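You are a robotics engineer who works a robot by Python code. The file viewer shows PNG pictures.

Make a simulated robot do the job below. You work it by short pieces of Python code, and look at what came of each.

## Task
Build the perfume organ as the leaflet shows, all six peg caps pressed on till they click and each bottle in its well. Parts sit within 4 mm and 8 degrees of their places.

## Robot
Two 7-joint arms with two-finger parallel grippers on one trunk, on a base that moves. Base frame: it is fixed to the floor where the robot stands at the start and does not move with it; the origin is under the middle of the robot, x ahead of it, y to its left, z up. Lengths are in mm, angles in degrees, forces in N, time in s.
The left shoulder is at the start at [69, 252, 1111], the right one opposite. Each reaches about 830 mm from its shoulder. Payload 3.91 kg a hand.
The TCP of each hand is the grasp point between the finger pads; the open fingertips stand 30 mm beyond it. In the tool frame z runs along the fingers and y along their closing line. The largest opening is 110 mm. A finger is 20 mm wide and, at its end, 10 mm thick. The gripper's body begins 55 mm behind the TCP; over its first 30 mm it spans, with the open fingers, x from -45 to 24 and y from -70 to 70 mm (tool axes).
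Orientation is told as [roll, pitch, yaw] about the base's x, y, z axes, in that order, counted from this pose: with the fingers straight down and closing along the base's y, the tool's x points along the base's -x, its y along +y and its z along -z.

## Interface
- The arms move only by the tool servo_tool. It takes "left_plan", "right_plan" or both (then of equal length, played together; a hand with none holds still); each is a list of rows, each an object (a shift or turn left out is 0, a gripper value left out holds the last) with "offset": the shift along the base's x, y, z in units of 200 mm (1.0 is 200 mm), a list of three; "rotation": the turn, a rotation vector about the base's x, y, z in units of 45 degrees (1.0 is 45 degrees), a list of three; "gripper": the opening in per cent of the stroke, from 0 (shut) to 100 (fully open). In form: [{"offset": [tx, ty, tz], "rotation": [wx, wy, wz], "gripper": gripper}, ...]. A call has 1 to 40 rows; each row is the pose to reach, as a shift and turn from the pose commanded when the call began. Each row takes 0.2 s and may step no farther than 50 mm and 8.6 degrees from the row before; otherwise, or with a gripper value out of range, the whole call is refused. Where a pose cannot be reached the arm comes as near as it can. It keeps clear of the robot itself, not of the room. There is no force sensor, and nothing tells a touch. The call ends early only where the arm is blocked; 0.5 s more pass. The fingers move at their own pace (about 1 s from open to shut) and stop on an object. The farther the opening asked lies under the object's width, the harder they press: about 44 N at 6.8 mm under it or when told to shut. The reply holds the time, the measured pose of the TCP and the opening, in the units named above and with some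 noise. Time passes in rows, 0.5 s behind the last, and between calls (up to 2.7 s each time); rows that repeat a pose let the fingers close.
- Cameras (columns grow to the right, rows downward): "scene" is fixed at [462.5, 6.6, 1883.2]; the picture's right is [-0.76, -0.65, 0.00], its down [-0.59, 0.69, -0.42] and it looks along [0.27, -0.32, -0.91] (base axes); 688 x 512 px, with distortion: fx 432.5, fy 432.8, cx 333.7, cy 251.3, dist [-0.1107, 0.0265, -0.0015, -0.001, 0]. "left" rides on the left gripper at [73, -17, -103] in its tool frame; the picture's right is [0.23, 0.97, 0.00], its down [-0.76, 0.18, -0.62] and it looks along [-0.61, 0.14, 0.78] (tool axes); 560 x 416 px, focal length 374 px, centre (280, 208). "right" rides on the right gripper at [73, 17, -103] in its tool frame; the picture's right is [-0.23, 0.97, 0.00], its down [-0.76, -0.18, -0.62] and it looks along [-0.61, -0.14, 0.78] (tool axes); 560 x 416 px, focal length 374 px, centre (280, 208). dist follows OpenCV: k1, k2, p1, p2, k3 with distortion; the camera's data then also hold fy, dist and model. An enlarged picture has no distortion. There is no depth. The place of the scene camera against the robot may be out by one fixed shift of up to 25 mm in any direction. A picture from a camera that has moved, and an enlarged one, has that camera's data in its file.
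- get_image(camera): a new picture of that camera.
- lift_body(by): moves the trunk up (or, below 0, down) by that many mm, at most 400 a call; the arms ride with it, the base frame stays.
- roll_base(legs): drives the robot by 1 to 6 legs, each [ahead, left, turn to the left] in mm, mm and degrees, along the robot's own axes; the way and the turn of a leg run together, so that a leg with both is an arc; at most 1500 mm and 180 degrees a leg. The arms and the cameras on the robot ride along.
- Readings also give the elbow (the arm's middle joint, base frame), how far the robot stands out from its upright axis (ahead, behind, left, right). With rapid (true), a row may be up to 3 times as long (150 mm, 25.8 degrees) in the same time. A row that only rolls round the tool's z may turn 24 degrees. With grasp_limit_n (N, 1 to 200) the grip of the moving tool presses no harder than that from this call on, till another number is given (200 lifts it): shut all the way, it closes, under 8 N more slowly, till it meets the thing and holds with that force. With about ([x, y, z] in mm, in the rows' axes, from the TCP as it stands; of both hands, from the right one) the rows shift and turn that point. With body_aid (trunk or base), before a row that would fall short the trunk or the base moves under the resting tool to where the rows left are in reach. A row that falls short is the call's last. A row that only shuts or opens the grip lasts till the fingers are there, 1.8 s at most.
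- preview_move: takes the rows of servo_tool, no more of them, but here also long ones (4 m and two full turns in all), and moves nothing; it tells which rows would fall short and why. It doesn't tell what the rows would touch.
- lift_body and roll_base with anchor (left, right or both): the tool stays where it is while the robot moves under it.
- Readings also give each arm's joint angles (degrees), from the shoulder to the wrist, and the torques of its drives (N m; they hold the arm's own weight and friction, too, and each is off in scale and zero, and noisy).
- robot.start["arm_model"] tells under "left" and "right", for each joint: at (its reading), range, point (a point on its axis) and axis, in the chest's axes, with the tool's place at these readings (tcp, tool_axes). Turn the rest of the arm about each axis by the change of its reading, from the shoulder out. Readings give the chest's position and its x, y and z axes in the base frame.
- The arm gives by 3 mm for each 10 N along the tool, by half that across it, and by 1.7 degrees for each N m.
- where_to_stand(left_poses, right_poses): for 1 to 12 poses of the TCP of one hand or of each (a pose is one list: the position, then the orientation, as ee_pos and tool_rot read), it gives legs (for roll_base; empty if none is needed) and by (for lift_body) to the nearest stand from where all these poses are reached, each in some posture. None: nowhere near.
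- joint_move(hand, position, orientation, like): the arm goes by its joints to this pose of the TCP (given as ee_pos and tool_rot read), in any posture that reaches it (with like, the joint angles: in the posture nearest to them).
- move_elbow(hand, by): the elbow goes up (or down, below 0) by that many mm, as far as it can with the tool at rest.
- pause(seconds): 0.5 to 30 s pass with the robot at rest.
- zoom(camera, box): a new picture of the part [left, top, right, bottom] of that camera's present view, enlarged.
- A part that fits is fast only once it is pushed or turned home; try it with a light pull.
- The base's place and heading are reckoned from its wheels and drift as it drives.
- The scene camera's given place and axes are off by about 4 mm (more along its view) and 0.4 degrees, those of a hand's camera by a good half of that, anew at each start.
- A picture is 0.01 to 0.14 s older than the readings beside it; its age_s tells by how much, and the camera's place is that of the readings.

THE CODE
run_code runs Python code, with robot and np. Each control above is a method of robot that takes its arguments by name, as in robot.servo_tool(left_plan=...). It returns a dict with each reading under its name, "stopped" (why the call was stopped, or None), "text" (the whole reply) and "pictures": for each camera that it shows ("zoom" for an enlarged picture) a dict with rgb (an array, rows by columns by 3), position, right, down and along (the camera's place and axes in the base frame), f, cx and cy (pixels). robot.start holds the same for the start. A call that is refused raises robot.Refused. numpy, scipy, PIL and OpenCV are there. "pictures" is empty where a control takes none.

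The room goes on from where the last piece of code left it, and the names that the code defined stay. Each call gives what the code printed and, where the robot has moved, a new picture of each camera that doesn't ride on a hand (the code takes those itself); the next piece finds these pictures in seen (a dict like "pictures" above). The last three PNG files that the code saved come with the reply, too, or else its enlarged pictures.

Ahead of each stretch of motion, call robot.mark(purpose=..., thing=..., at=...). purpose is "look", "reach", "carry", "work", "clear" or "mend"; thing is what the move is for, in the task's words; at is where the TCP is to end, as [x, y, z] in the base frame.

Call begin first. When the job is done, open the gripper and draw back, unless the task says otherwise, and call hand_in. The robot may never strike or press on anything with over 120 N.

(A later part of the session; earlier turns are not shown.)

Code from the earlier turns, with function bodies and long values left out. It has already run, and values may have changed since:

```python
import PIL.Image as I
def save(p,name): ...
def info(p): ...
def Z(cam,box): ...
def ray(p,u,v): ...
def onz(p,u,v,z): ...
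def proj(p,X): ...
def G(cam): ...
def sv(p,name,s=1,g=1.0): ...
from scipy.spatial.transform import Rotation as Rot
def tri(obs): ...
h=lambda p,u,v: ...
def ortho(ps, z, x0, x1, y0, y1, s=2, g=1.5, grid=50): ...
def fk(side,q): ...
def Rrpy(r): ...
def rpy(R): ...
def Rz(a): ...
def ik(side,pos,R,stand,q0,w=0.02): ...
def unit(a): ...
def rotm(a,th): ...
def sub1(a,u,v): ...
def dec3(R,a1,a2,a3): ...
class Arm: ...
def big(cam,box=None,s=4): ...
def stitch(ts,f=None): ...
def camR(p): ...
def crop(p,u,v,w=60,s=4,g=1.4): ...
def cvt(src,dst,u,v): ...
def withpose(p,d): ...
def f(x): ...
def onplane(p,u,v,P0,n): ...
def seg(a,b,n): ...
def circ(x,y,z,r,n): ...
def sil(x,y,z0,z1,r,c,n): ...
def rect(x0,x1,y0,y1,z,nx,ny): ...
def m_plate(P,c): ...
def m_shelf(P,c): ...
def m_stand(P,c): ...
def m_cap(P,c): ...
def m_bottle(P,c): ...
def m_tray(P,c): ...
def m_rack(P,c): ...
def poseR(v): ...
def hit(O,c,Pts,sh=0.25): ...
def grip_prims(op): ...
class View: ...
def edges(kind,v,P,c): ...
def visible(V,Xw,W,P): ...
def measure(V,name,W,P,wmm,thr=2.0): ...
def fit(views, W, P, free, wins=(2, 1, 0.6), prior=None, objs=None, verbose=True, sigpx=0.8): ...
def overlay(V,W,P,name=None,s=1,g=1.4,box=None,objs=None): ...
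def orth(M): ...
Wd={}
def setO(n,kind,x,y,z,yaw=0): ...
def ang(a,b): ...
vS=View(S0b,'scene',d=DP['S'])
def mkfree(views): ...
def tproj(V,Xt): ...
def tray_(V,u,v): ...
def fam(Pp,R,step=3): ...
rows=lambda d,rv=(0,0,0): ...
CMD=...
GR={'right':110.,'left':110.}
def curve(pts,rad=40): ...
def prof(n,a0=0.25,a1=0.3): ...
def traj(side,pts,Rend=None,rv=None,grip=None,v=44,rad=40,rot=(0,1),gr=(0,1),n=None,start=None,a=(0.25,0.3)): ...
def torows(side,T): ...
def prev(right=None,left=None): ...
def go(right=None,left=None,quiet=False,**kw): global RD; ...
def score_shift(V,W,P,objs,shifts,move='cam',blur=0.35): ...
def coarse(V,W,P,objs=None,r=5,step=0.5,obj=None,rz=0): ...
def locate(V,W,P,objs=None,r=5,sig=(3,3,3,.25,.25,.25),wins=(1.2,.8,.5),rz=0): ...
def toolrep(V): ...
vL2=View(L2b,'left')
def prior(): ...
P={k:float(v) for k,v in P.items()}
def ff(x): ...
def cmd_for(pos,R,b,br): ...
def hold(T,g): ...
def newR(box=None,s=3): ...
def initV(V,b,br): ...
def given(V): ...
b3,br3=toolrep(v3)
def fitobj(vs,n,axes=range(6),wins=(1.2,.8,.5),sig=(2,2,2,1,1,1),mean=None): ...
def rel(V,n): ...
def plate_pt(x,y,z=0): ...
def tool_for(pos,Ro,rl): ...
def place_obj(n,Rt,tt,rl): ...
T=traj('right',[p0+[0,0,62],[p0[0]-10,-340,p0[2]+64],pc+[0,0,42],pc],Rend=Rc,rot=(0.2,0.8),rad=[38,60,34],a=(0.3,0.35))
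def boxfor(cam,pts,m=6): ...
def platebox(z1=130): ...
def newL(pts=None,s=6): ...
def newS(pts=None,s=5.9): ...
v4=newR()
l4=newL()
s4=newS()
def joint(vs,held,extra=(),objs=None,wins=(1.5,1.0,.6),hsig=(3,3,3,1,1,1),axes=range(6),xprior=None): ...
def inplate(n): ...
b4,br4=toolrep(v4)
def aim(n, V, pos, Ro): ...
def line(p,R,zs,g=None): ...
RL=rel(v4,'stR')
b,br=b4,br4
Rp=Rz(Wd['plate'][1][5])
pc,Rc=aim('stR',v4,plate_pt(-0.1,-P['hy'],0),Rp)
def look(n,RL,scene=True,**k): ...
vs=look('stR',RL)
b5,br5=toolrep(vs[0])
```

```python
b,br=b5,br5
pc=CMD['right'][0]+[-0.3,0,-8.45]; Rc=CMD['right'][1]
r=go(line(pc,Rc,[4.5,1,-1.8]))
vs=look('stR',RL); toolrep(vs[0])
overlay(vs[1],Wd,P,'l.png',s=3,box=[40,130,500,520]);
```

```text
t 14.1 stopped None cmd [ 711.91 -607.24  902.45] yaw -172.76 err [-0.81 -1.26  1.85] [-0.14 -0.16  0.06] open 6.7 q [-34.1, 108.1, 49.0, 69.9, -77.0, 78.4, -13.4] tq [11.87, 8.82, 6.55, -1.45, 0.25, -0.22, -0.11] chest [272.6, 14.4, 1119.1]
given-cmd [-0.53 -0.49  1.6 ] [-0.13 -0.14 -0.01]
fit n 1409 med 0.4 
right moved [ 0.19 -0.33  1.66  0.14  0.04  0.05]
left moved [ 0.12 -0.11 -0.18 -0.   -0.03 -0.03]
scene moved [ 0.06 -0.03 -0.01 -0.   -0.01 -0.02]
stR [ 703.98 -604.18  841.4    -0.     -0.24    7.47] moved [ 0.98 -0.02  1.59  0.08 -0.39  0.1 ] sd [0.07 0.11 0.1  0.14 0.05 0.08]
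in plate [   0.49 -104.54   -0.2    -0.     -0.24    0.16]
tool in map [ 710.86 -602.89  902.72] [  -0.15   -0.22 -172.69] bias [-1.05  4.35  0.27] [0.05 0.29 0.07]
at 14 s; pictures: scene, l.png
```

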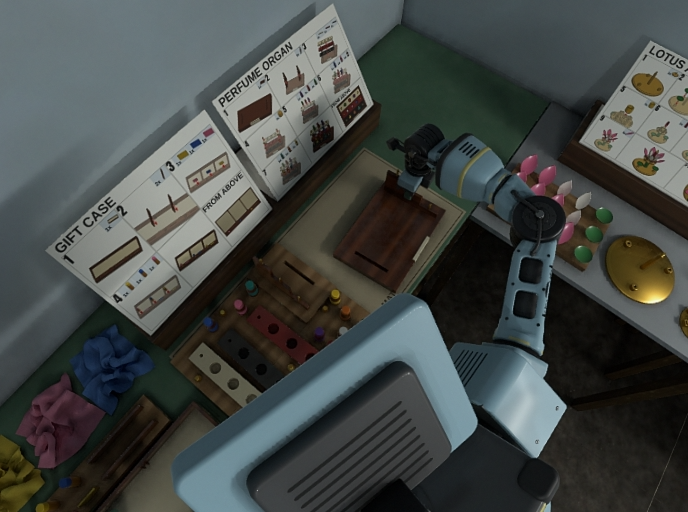

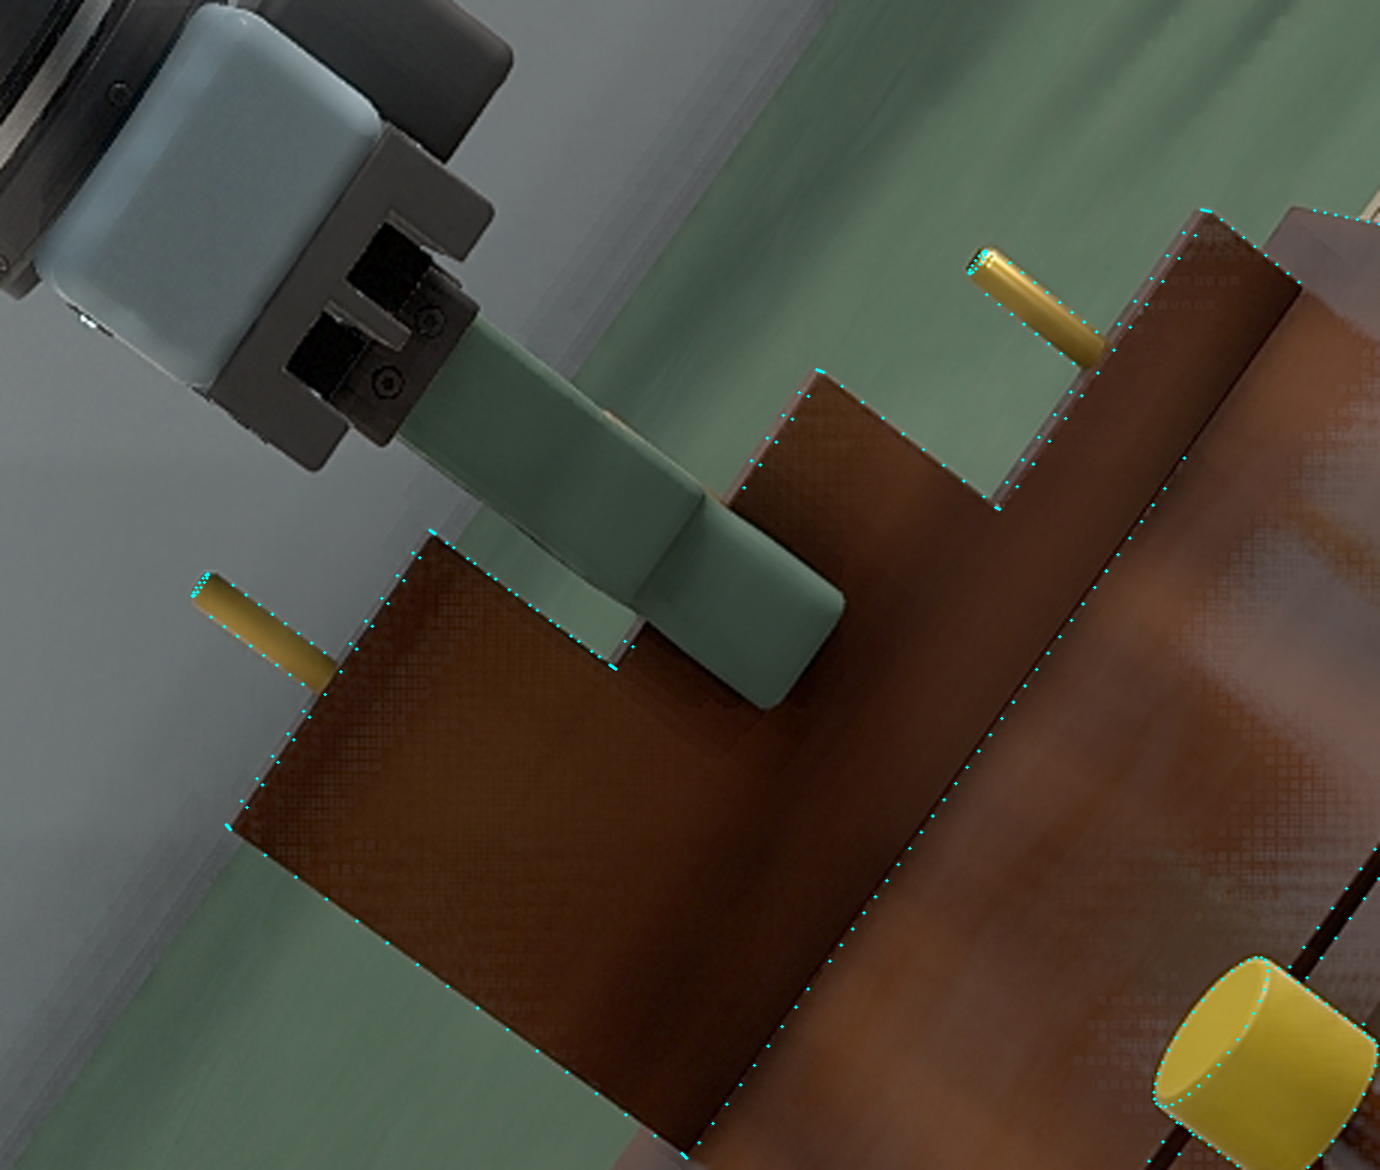

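```python
def safe_go(T,**kw):
    t=prev(T)
    assert 'every row is in reach' in t
    return go(T,**kw)
p0,R0c=CMD['right']
robot.mark(purpose='clear',thing='right side stand',at=(p0+[0,0,70]).round().tolist())
r=go([(p0+[0,0,0.5],R0c,28),(p0+[0,0,14],R0c,28),(p0+[0,0,44],R0c,28),(p0+[0,0,68],R0c,28)])
sL=Wd['stL'][1]; gL=sL[:3]+Rz(sL[5])@[8,0,61.8]
pc,Rc=cmd_for(gL,Rrpy([0,0,sL[5]-180]),b3,br3); p0=CMD['right'][0]
T=traj('right',[p0+[-6,50,14],[pc[0]-12,pc[1]-50,985],pc+[0,0,72],pc],Rend=Rc,rot=(0.2,0.7),rad=[30,30,26])
for t_ in T: print(t_[0])
prev(T)
```

```text
t 15.6 stopped None cmd [ 711.91 -607.24  970.45] yaw -172.76 err [-1.61  0.54  0.35] [-0.14 -0.16  0.06] open 27.9 q [-25.6, 108.7, 49.3, 69.2, -77.7, 87.4, -13.5] tq [11.6, 10.73, 6.84, -1.44, 0.03, 0.06, -0.04] chest [272.6, 14.4, 1119.1]
[ 710.87 -598.57  972.87]
[ 708.7  -579.03  978.22]
[ 709.89 -547.89  983.55]
[ 719.89 -507.88  984.54]
[ 731.46 -467.03  984.61]
[ 743.03 -426.18  984.68]
[ 754.6  -385.33  984.76]
[ 766.17 -344.47  984.83]
[ 777.74 -303.62  984.9 ]
[ 789.24 -262.76  984.63]
[ 799.7  -222.07  979.58]
[ 805.26 -198.9   955.44]
[ 805.36 -198.45  928.48]
[ 805.36 -198.45  910.93]
[ 805.36 -198.45  902.82]
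preview 15 rows: every row is in reach
at 16 s; pictures: scene
```

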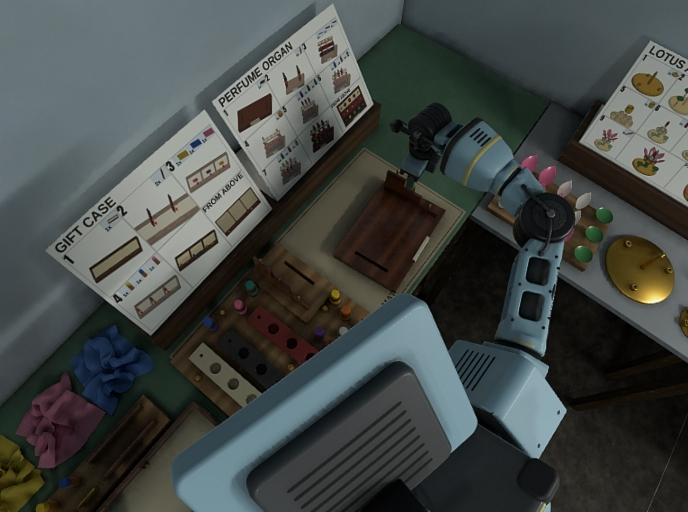

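```python
robot.mark(purpose='reach',thing='left side stand',at=pc.round().tolist())
r=go(T)
b,br=b3,br3
v6=newR(); initV(v6,b,br); given(v6)
locate(v6,Wd,P,r=2,rz=2); b6,br6=toolrep(v6); print(rel(v6,'stL')[0])
overlay(v6,Wd,P,'r.png');
```

```text
t 19.1 stopped None cmd [ 805.36 -198.45  902.82] yaw -177.83 err [-0.06  0.65  0.68] [-0.25  0.08  0.13] open 27.9 q [-48.3, 147.0, 65.9, 83.9, -77.1, 74.9, 44.7] tq [19.1, 1.12, 6.96, -1.52, -0.08, -0.07, -0.01] chest [272.6, 14.2, 1123.0]
given-cmd [-1.06 -0.22  0.5 ] [-0.32  0.08  0.07]
fit n 498 med 0.73 {'0:rack': 19, '0:stL': 120, '0:shR': 82, '0:shK': 42, '0:teal': 134, '0:pink': 101}
coarse (array([ 0.37, -0.07,  2.03]), 8.53, 4.3) d [ 0.24  0.55  1.8  -0.21  0.    0.02] sd [0.04 0.03 0.04 0.01 0.02 0.01]
tool in map [ 804.58 -194.01  902.99] [   0.21   -0.01 -177.66] bias [-0.78  4.44  0.18] [-0.26  0.09  0.17]
[-8.22 -0.11 63.57]
at 19 s; pictures: scene, r.png
```

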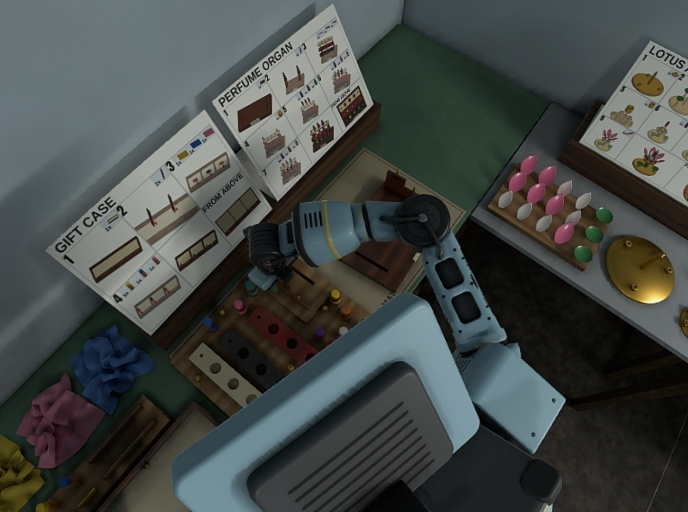

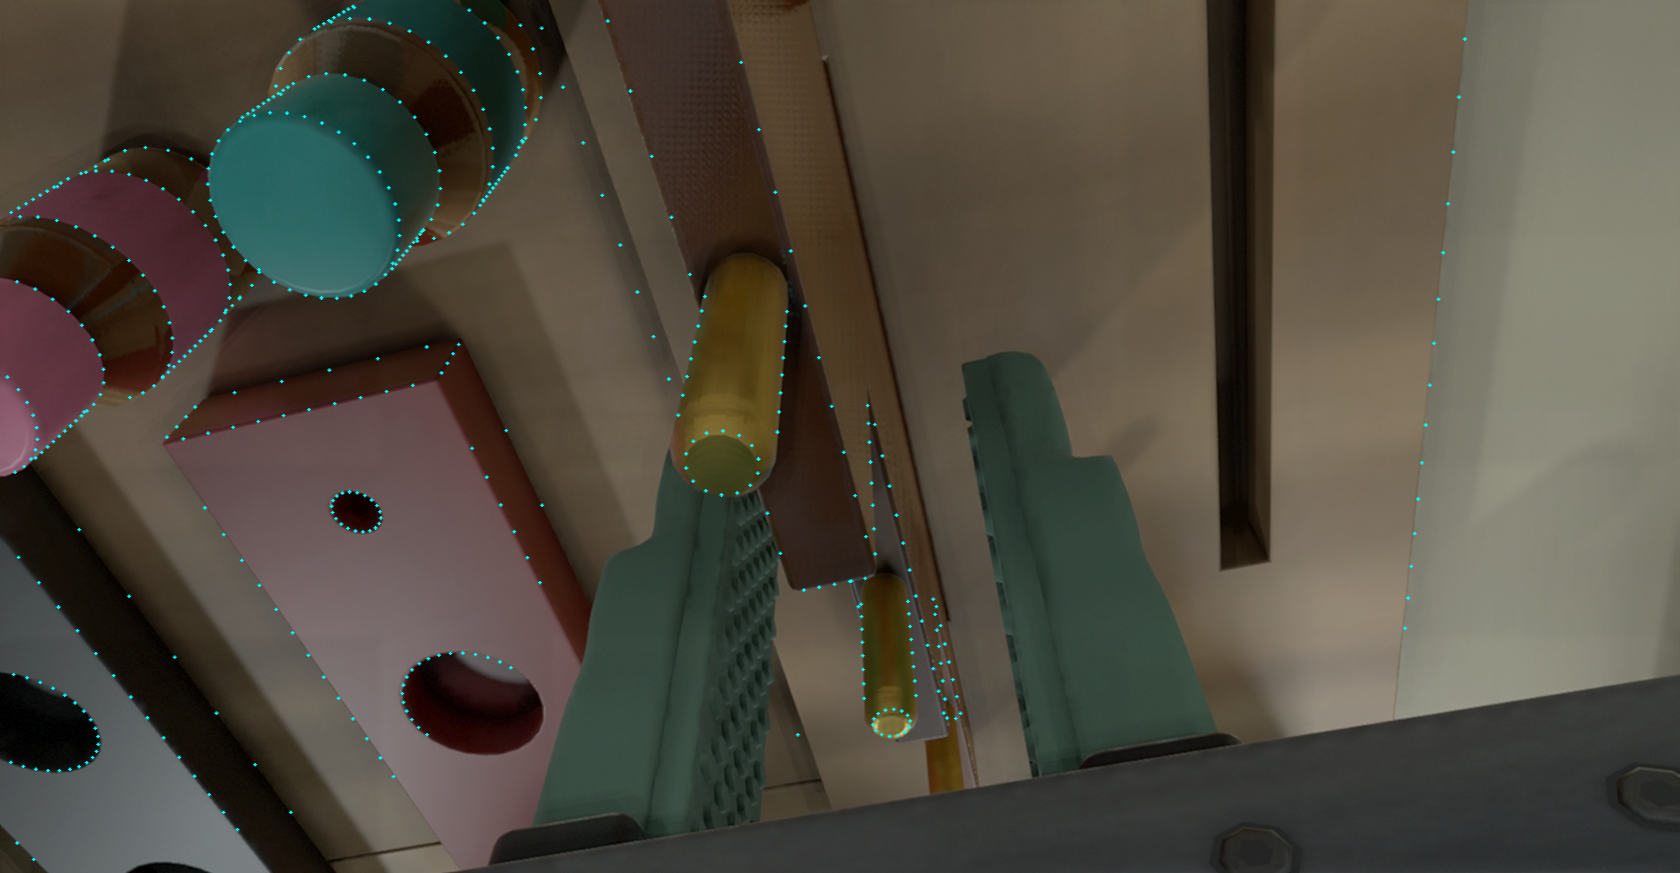

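```python
Wd['stL'][1][2]=839.9
RL=rel(v6,'stL'); RL[0][1]=0.35
b,br=b6,br6
p0,R0c=CMD['right']
r=go([(p0,R0c,0)])
tt,Rt=tool_for(plate_pt(0,P['hy'],21),Rp,RL)
pc,Rc=cmd_for(tt,Rt,np.array([-1.1,4.35,-0.6]),np.array([-0.1,0.15,0.05]))
T=traj('right',[p0+[0,0,68],[p0[0]-40,-300,p0[2]+70],pc+[0,0,42],pc],Rend=Rc,rot=(0.25,0.8),rad=[36,60,30],a=(0.3,0.35))
for t_ in T: print(t_[0])
robot.mark(purpose='carry',thing='left side stand',at=(pc-[0,0,21]).round().tolist())
r=safe_go(T)
b=np.array([-1.1,4.35,-0.6]); br=np.array([-0.1,0.15,0.05])
vs=look('stL',RL,wins=(2,1.2,.7,.5)); b7,br7=toolrep(vs[0]); print(rel(vs[0],'stL')[0])
overlay(vs[0],Wd,P,'r.png'); overlay(vs[1],Wd,P,'l.png',s=2); overlay(vs[2],Wd,P,'s.png',s=1.6);
```

```text
t 19.6 stopped None cmd [ 805.36 -198.45  902.82] yaw -177.83 err [-0.06  0.55  1.18] [-0.25  0.08  0.13] open 6.9 q [-48.3, 147.0, 65.8, 83.9, -77.1, 74.7, 44.7] tq [19.78, 1.61, 7.27, -1.78, -0.06, 0.01, -0.05] chest [272.7, 14.2, 1122.9]
[ 805.36 -198.45  912.15]
[ 805.36 -198.45  933.71]
[ 801.15 -209.15  964.16]
[ 786.94 -245.23  971.74]
[ 770.43 -282.    972.13]
[ 749.98 -316.73  971.72]
[ 726.19 -349.25  970.58]
[ 702.06 -379.57  969.03]
[ 687.7  -397.62  953.38]
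[ 686.08 -399.66  934.76]
[ 686.08 -399.66  926.3 ]
preview 11 rows: every row is in reach
t 22.3 stopped None cmd [ 686.08 -399.66  926.3 ] yaw -172.72 err [-1.58  1.16  1.3 ] [-0.02  0.05 -0.18] open 6.9 q [-35.4, 108.3, 60.0, 107.8, -84.2, 82.4, 26.7] tq [11.64, 5.71, 7.71, -0.77, -0.06, -0.11, -0.03] chest [272.3, 15.5, 1120.0]
given-cmd [-2.6  -0.62  0.26] [ 0.09  0.05 -0.28]
fit n 1959 med 0.48 
right moved [ 0.04 -0.95  0.79  0.16 -0.17 -0.3 ]
left moved [-0.03 -0.47  0.3   0.03 -0.09 -0.05]
scene moved [ 0.02 -0.04  0.06 -0.   -0.01 -0.06]
stL [ 677.32 -397.47  863.92   -0.58   -0.18    6.88] moved [ 0.44 -0.58  1.31 -0.58 -0.18 -0.43] sd [0.04 0.05 0.05 0.04 0.03 0.05]
in plate [  0.36 103.89  22.31  -0.58  -0.18  -0.43]
tool in map [ 685.35 -395.57  926.27] [   0.03    0.18 -172.97] bias [-0.73  4.09 -0.03] [ 0.06 -0.02 -0.25]
[-8.4   0.87 62.32]
at 22 s; pictures: scene, r.png, l.png, s.png
```

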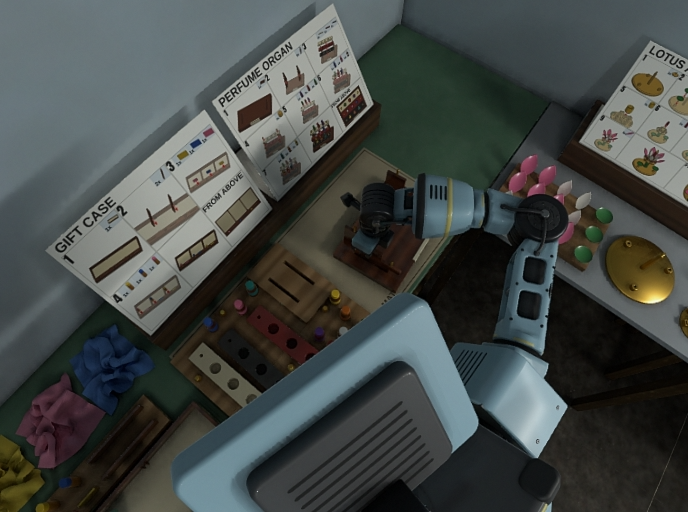

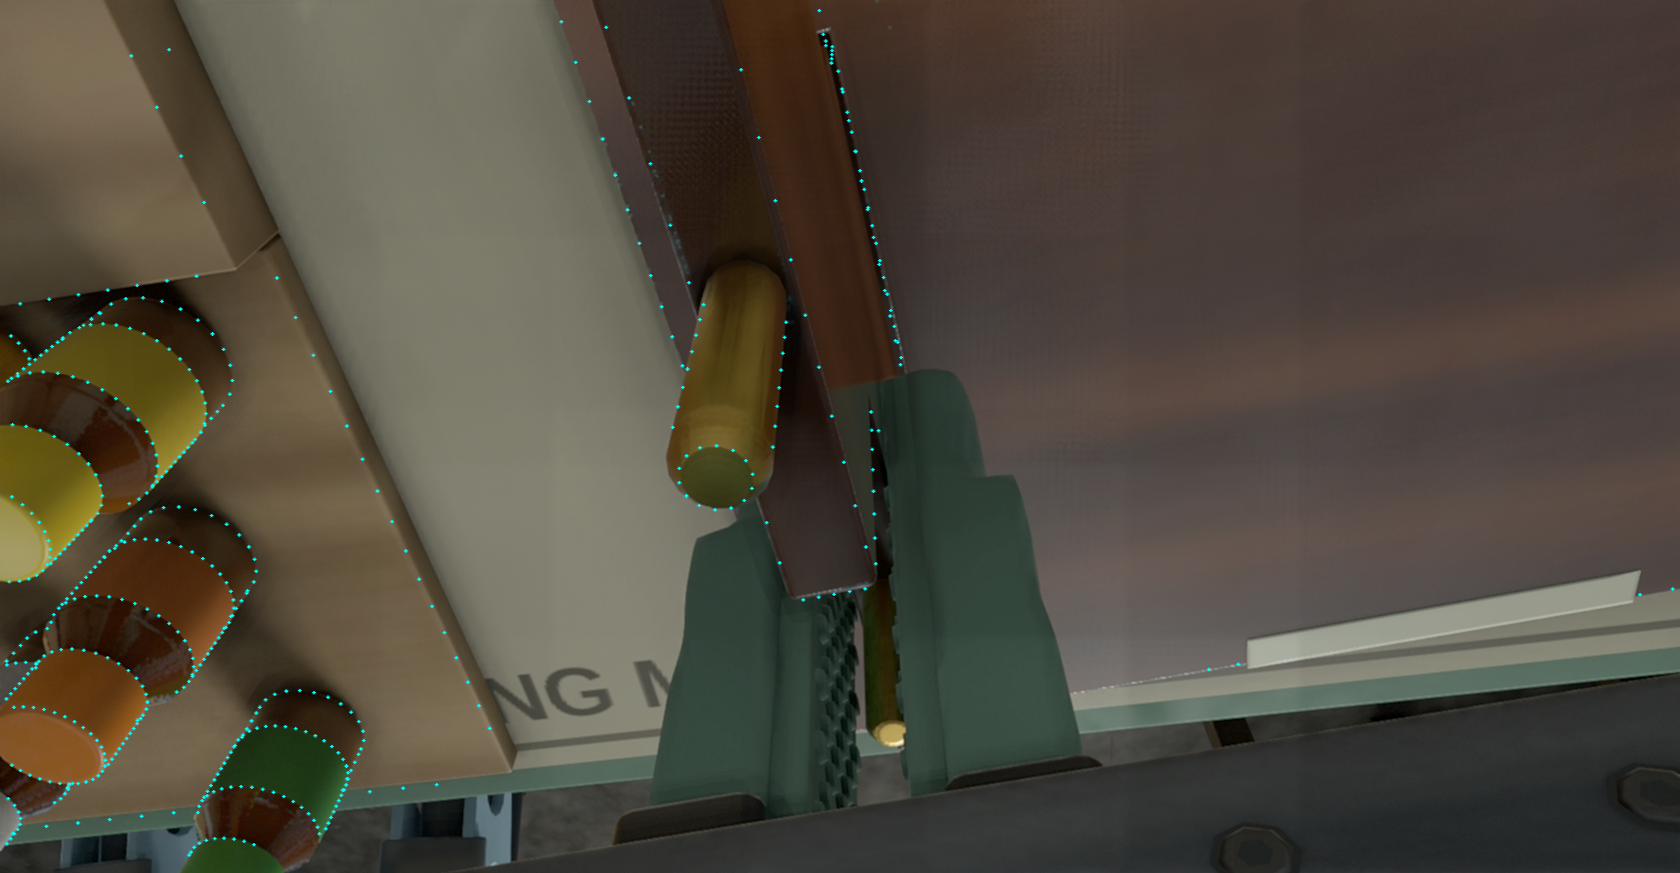

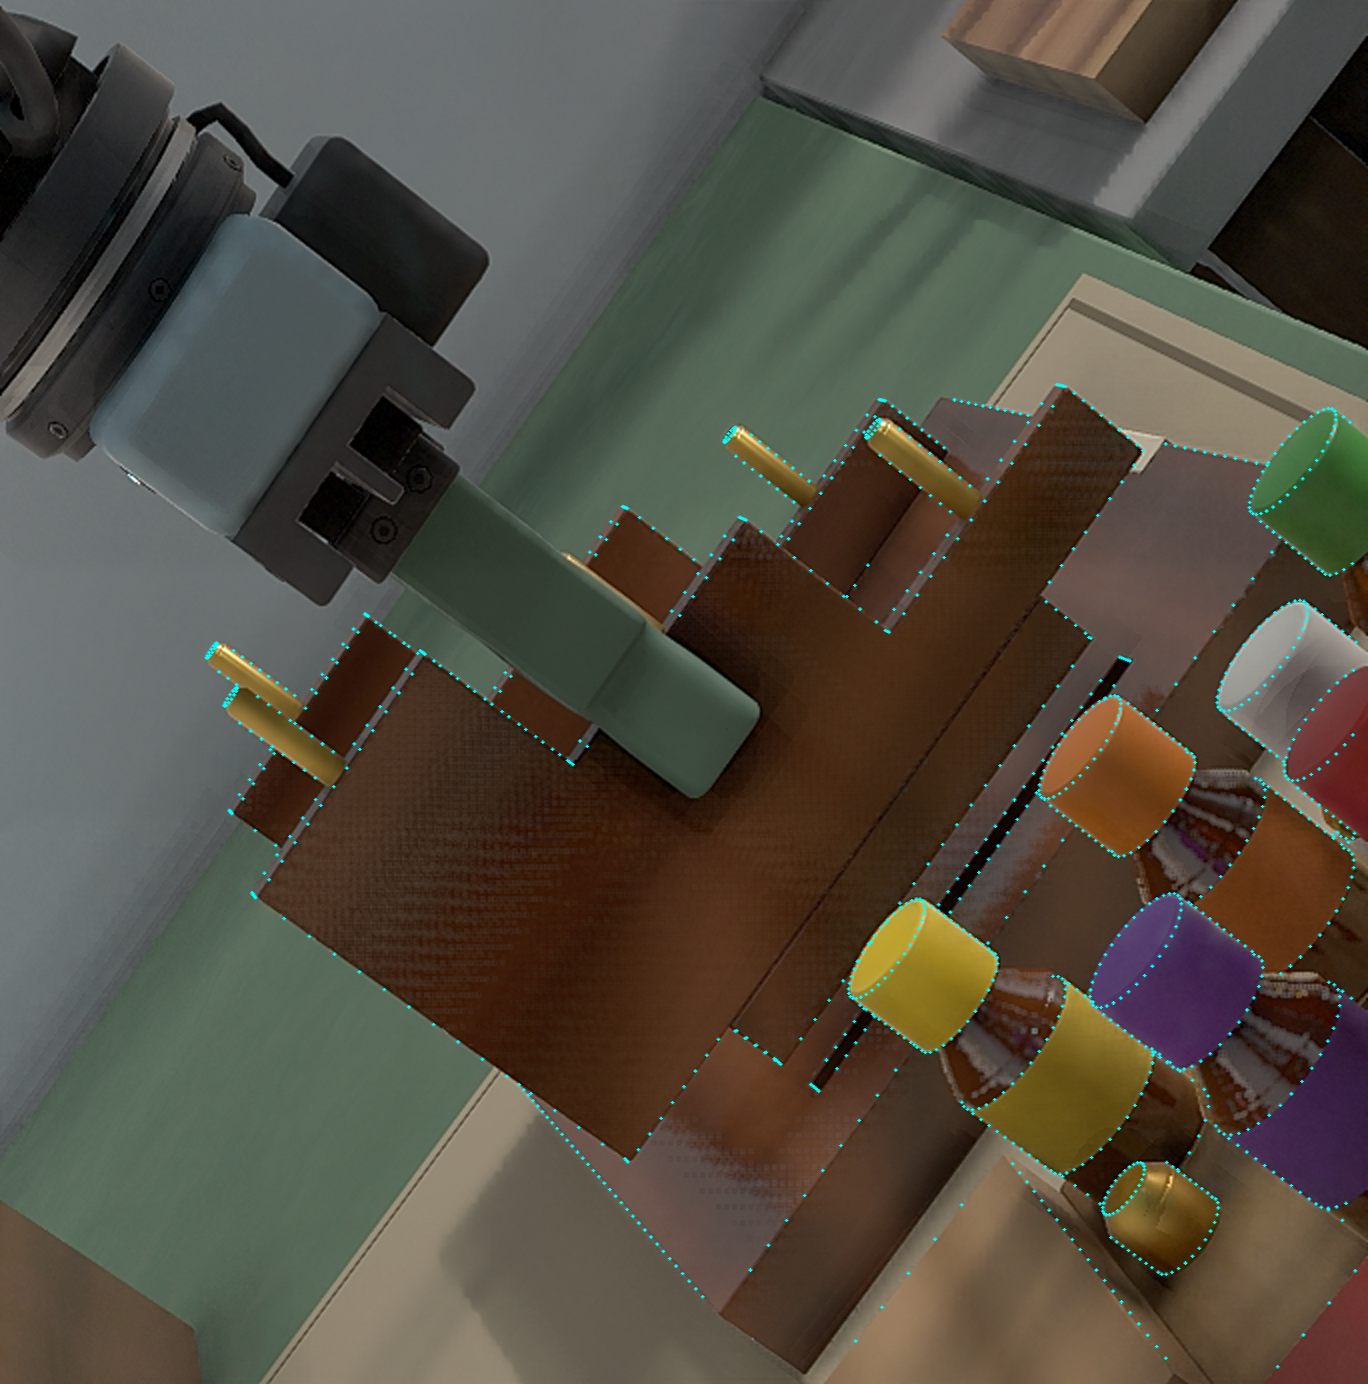

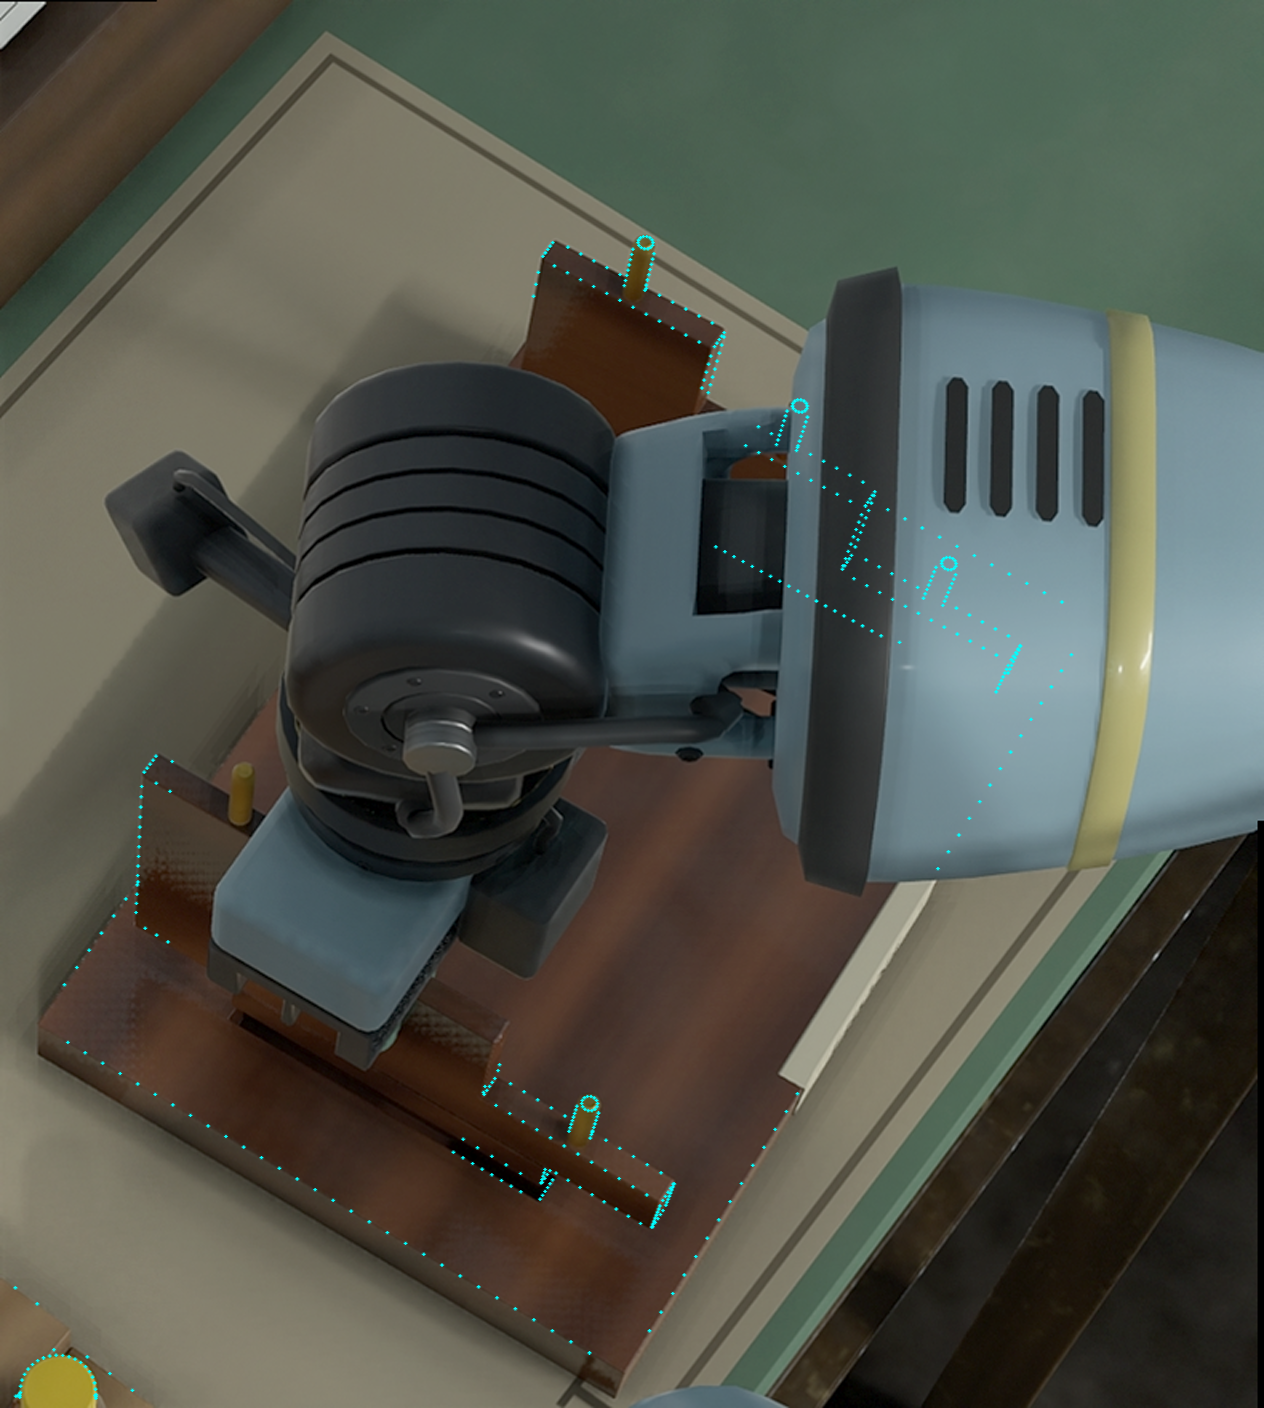

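```python
zz=Z('right',[240,0,333,69]); zz2=Z('right',[250,60,343,129]); zb=stitch([zz,zz2])
Vz=View(zb,'right',op=7,d=vs[0].d)
a=overlay(Vz,Wd,P,s=2,g=2.0); sv(zb,'b.png',2,2.0); I.fromarray(a).save('a.png')
```

```text
at 22 s; pictures: b.png, a.png
```

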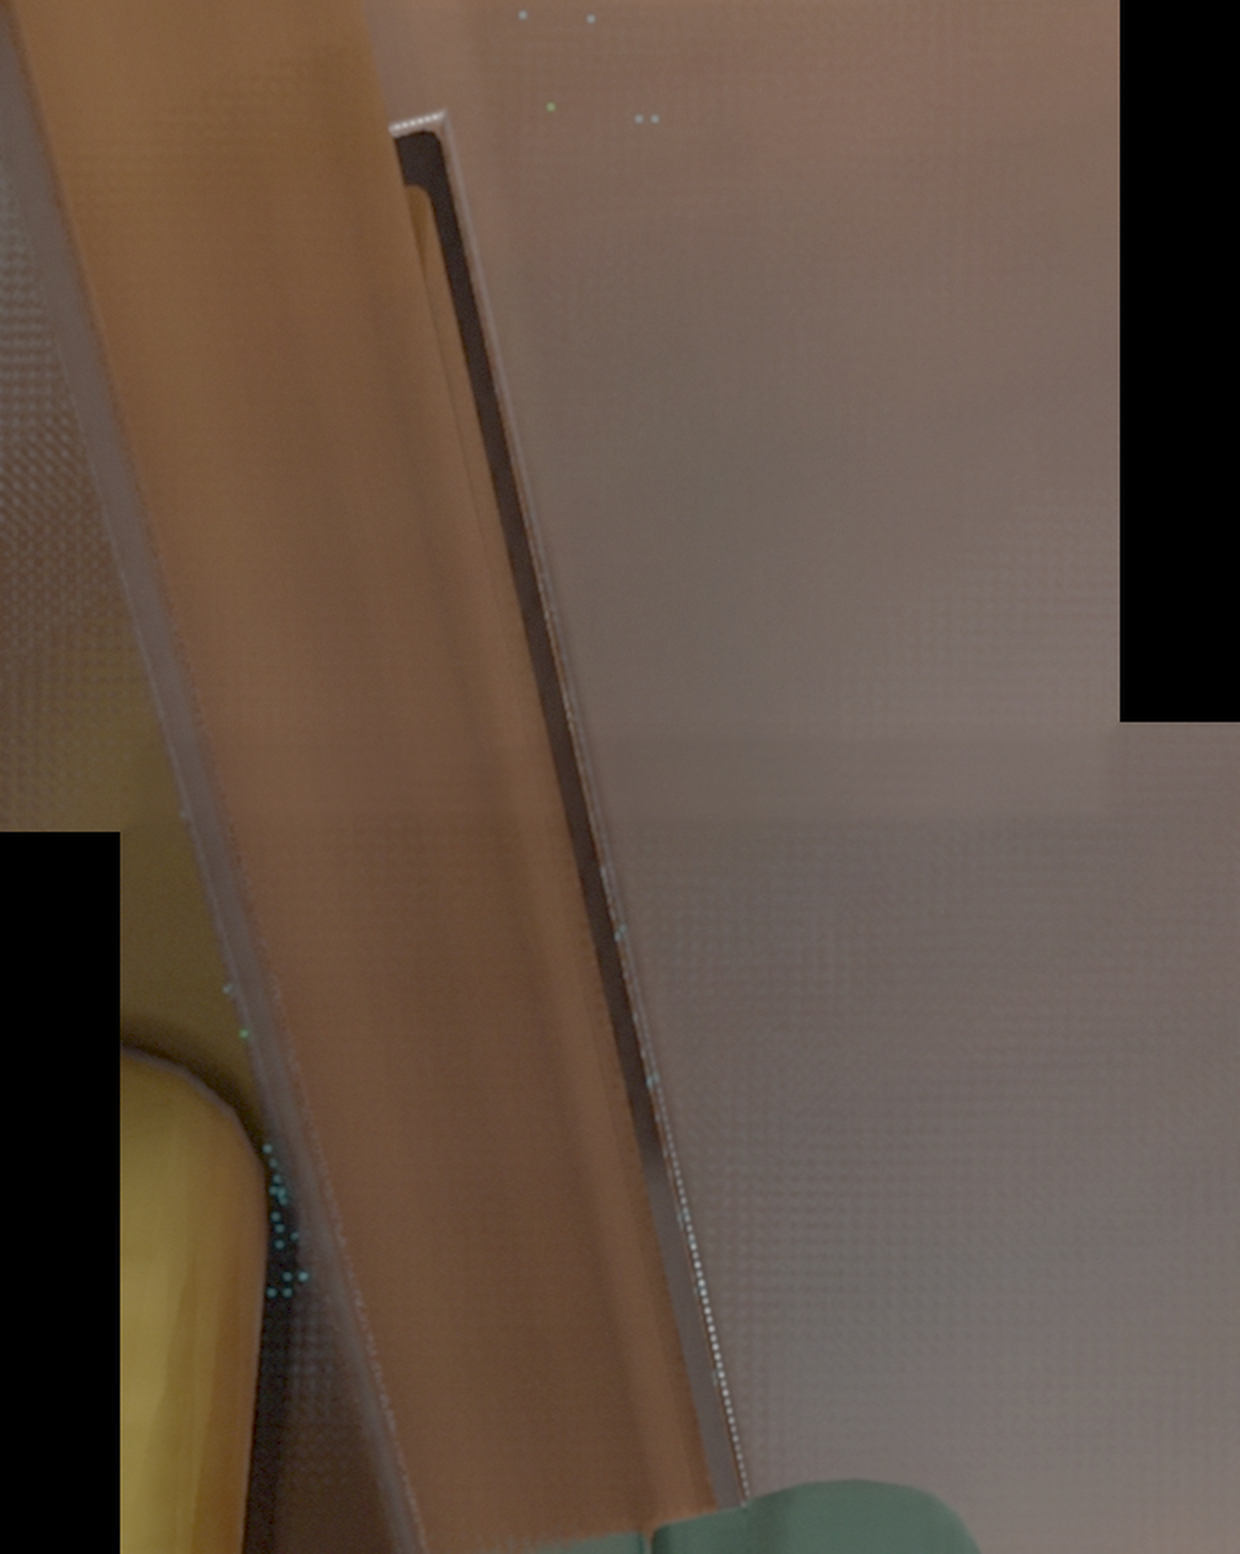

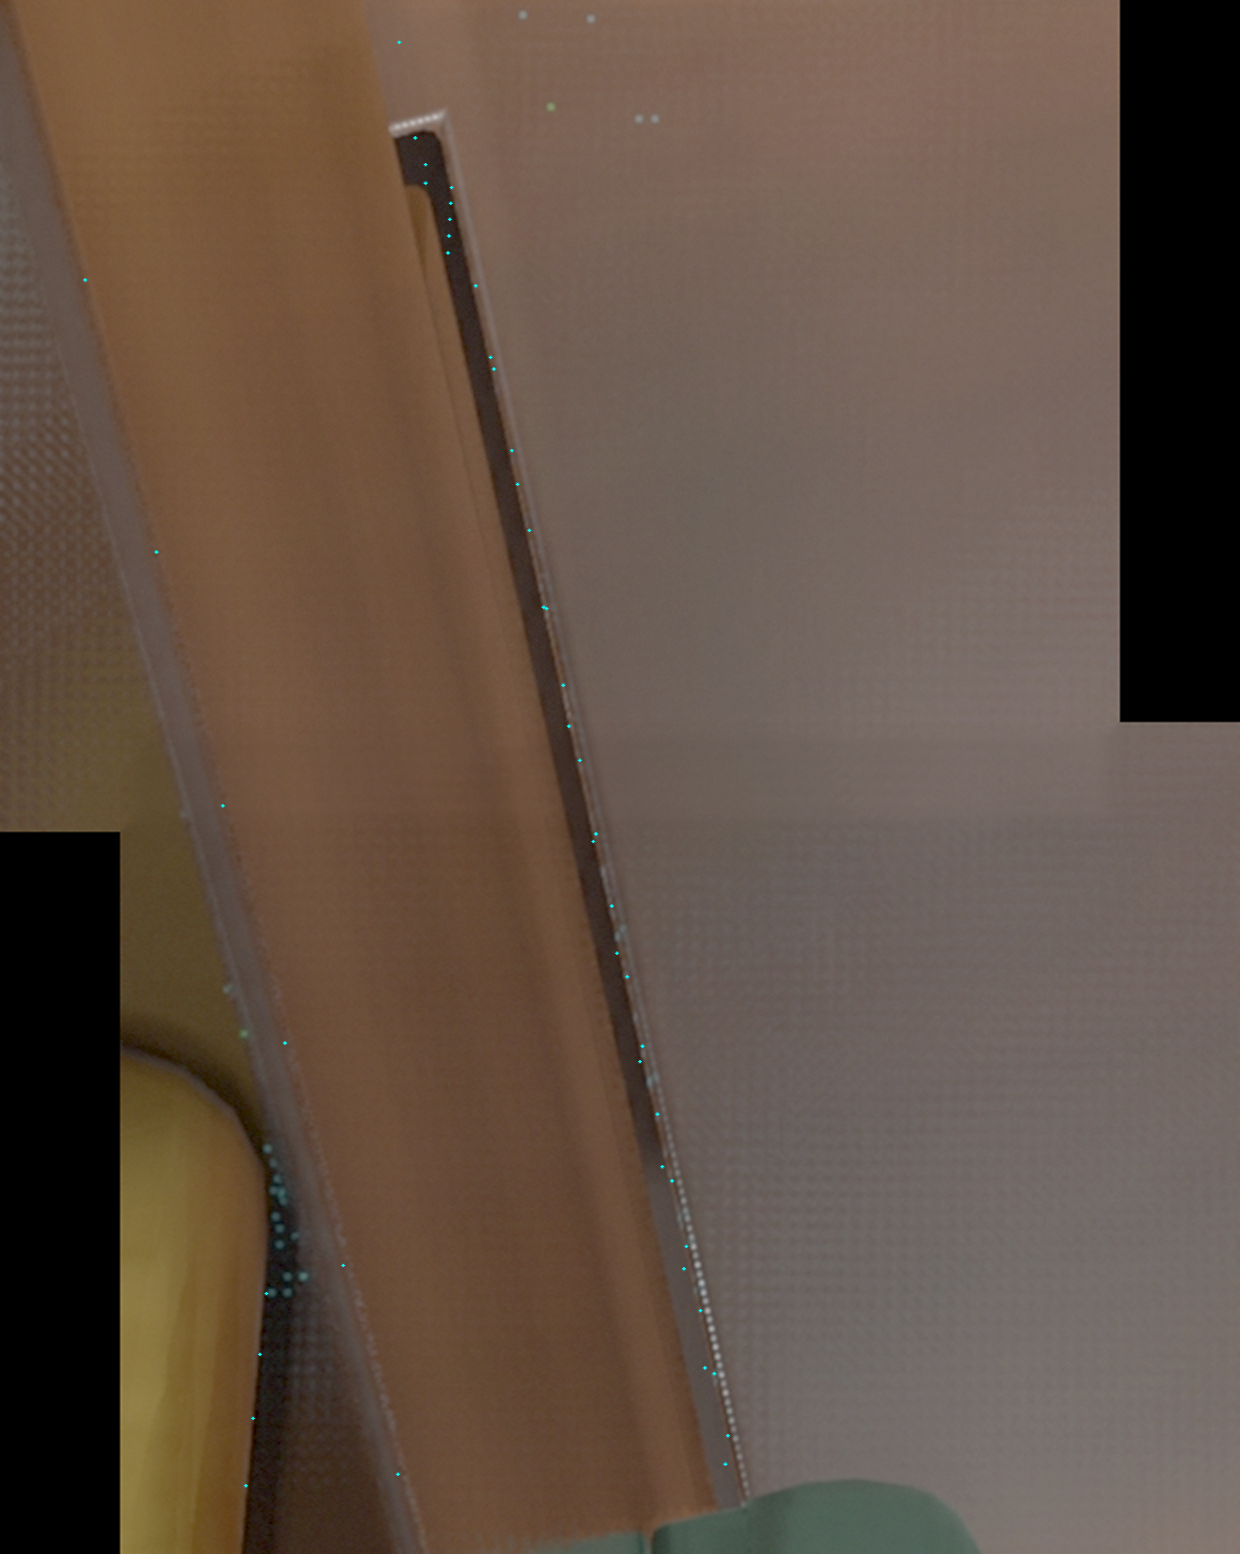

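```python
def set_inplate(n,q):
    v=Wd['plate'][1]; Wd[n][1][:3]=plate_pt(*q[:3]); Wd[n][1][3:]=Rot.from_matrix(Rz(v[5])@poseR(np.array(q,float))).as_euler('xyz',degrees=True)
set_inplate('stL',[0.36,104.4,22.4,-0.1,-0.18,-0.33])
RL=rel(vs[0],'stL'); b,br=b7,br7
pc,Rc=aim('stL',vs[0],plate_pt(0.0,P['hy'],0),Rp); print(pc-CMD['right'][0])
r=go(line(pc,Rc,[18.5,15.5,12.5,9.5]))
vs=look('stL',RL,wins=(1.5,.8,.4),hsig=(2,.3,3,.1,1,.2)); b8,br8=toolrep(vs[0])
overlay(vs[1],Wd,P,'l.png',s=2);
```

```text
[ -0.17   0.03 -22.43]
t 23.6 stopped None cmd [ 685.91 -399.63  913.37] yaw -172.39 err [-1.71  0.63 -0.37] [-0.01 -0.03 -0.11] open 6.9 q [-36.5, 108.5, 59.0, 107.8, -85.0, 80.5, 26.4] tq [12.03, 6.33, 7.86, -1.12, -0.09, -0.16, -0.01] chest [272.7, 15.3, 1119.9]
given-cmd [-1.86  0.23 -1.18] [-0.01 -0.11 -0.09]
fit n 1812 med 0.45 
right moved [-0.28  0.15 -0.49 -0.04 -0.14  0.1 ]
left moved [ 0.25 -0.32  0.12  0.03 -0.06 -0.05]
scene moved [ 0.04 -0.01  0.07  0.   -0.01 -0.05]
stL [ 677.2  -397.02  850.68   -0.02   -0.13    7.71] moved [ 0.32 -0.12 -0.43 -0.02 -0.13  0.4 ] sd [0.04 0.06 0.05 0.06 0.03 0.05]
in plate [  0.3  104.35   9.07  -0.02  -0.13   0.4 ]
tool in map [ 685.14 -395.59  912.66] [  -0.01    0.13 -172.54] bias [-0.76  4.04 -0.72] [ 0.02 -0.16 -0.15]
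at 24 s; pictures: scene, l.png
```

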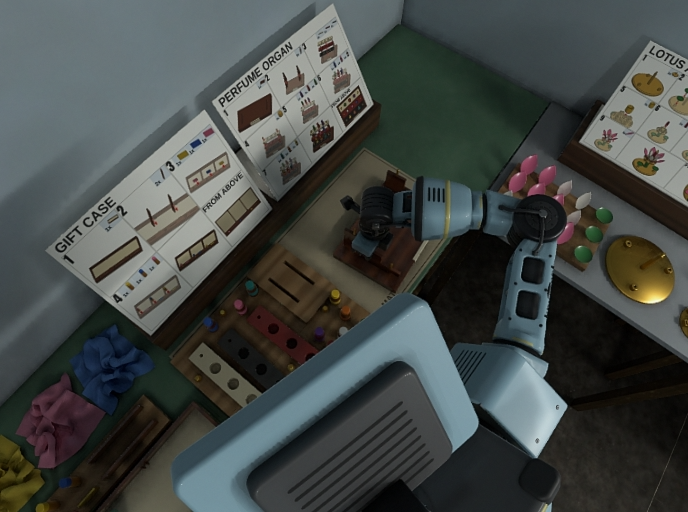

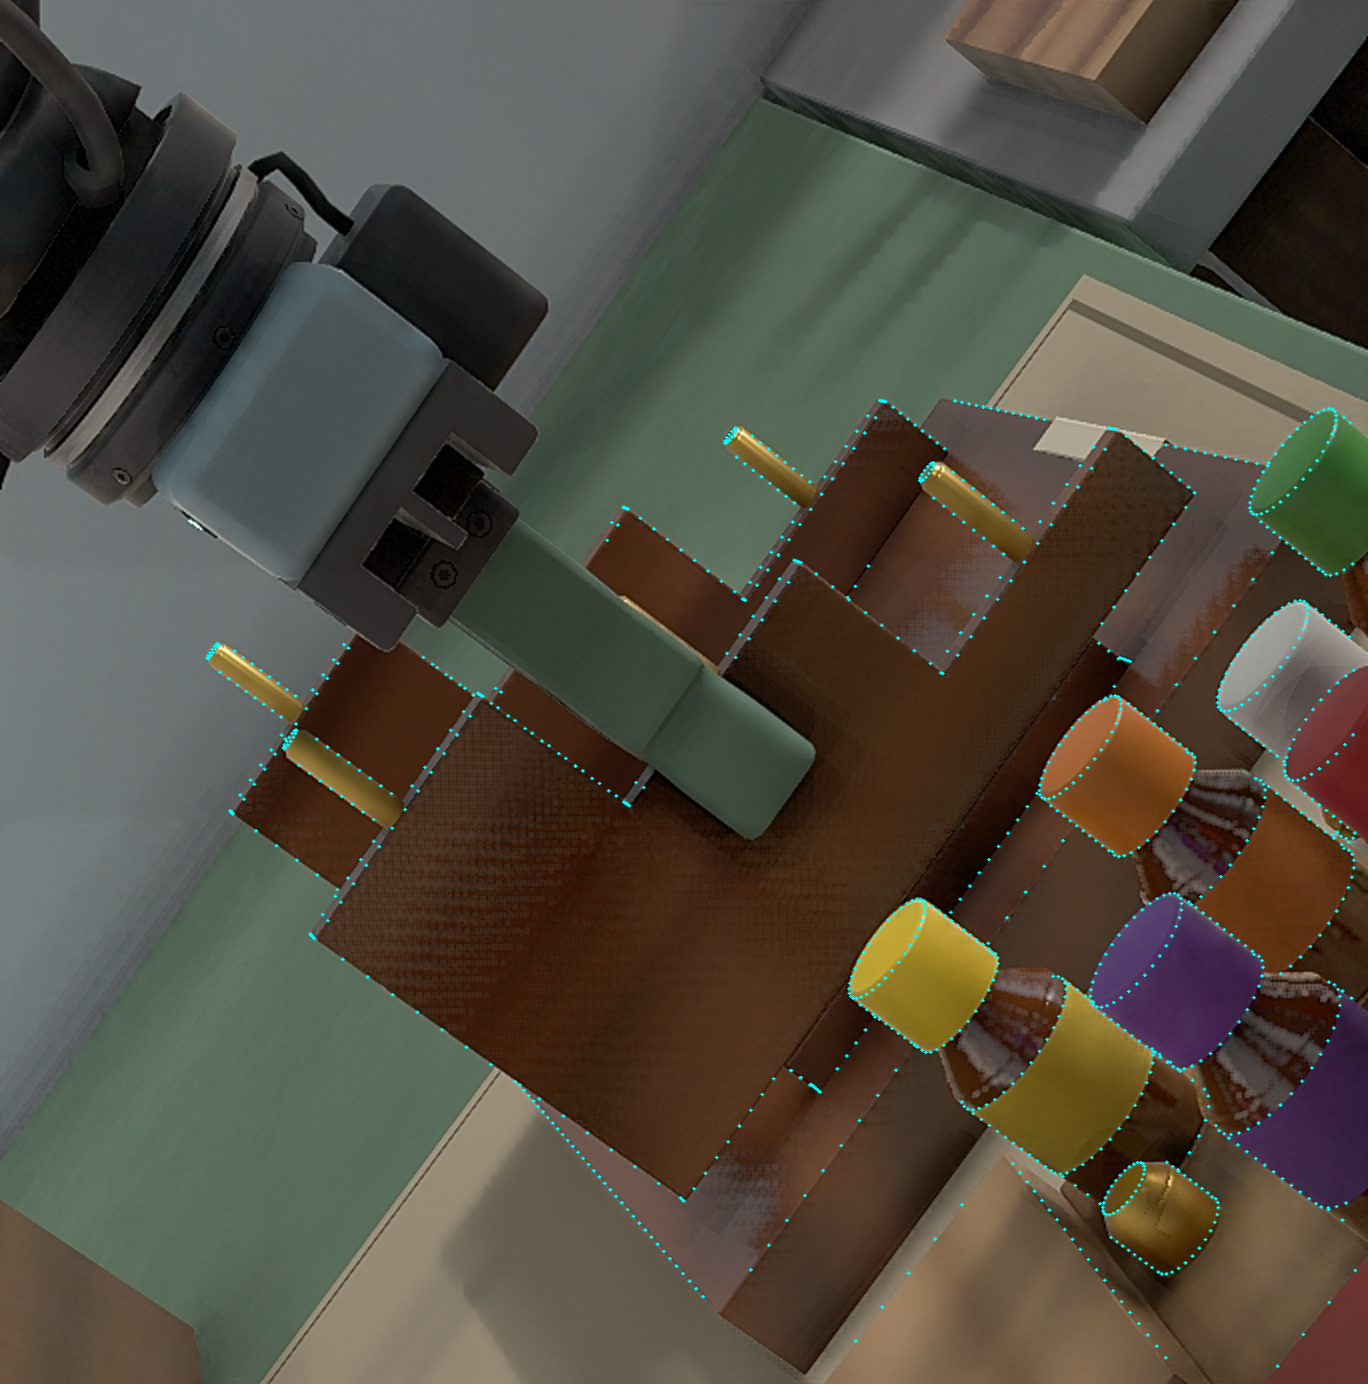

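```python
b,br=b8,br8
pc=CMD['right'][0]+[-0.1,0.1,-9.07]; Rc=Rz(-0.1)@CMD['right'][1]
r=go(line(pc,Rc,[4.5,1,-1.8]))
vs=look('stL',RL,scene=False,wins=(2,1,.5),hsig=(2,.3,3,.1,1,.2)); toolrep(vs[0])
if abs(inplate('stL')[2])<0.7:
    p0,R0c=CMD['right']
    robot.mark(purpose='clear',thing='left side stand',at=(p0+[0,0,100]).round().tolist())
    r=go([(p0+[0,0,0.5],R0c,28),(p0+[0,0,14],R0c,32),(p0+[0,0,48],R0c,45),(p0+[0,0,84],R0c,60),(p0+[0,0,104],R0c,68)])
    v9=newR(); initV(v9,b,br); given(v9); l9=newL(); s9=newS()
    for V in (l9,s9): V.occ=[(*v9.tool(),v9.op)]
    coarse(v9,Wd,P,r=2,rz=2)
    joint([v9,l9,s9],['stL']); print(inplate('stL')); b9,br9=toolrep(v9)
    overlay(v9,Wd,P,'r.png'); overlay(l9,Wd,P,'l.png',s=1.5)
```

```text
t 24.5 stopped None cmd [ 685.81 -399.53  902.5 ] yaw -172.49 err [-0.21  0.43  3.  ] [-0.01 -0.03 -0.01] open 6.9 q [-39.6, 108.3, 61.0, 107.7, -86.2, 80.0, 26.5] tq [10.24, 5.49, 6.06, -0.52, 0.04, -0.05, -0.07] chest [272.0, 15.7, 1120.3]
given-cmd [-1.47  0.41  1.57] [-0.01 -0.06  0.1 ]
fit n 1314 med 0.5 
right moved [ 0.27 -0.12  1.57  0.16 -0.01  0.19]
left moved [-0.28 -0.11  0.34  0.02 -0.08 -0.04]
stL [ 677.29 -396.88  840.3    -0.09   -0.36    7.61] moved [ 0.4   0.01  0.77 -0.03 -0.23  0.3 ] sd [0.06 0.1  0.07 0.07 0.05 0.1 ]
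in plate [  0.41 104.48  -1.3   -0.09  -0.36   0.3 ]
tool in map [ 685.32 -395.56  903.35] [  -0.17    0.16 -172.45] bias [-0.49  3.97  0.85] [ 0.18 -0.17  0.04]
at 25 s; pictures: scene, 287_zoom.png, 288_zoom.png, 289_zoom.png
```

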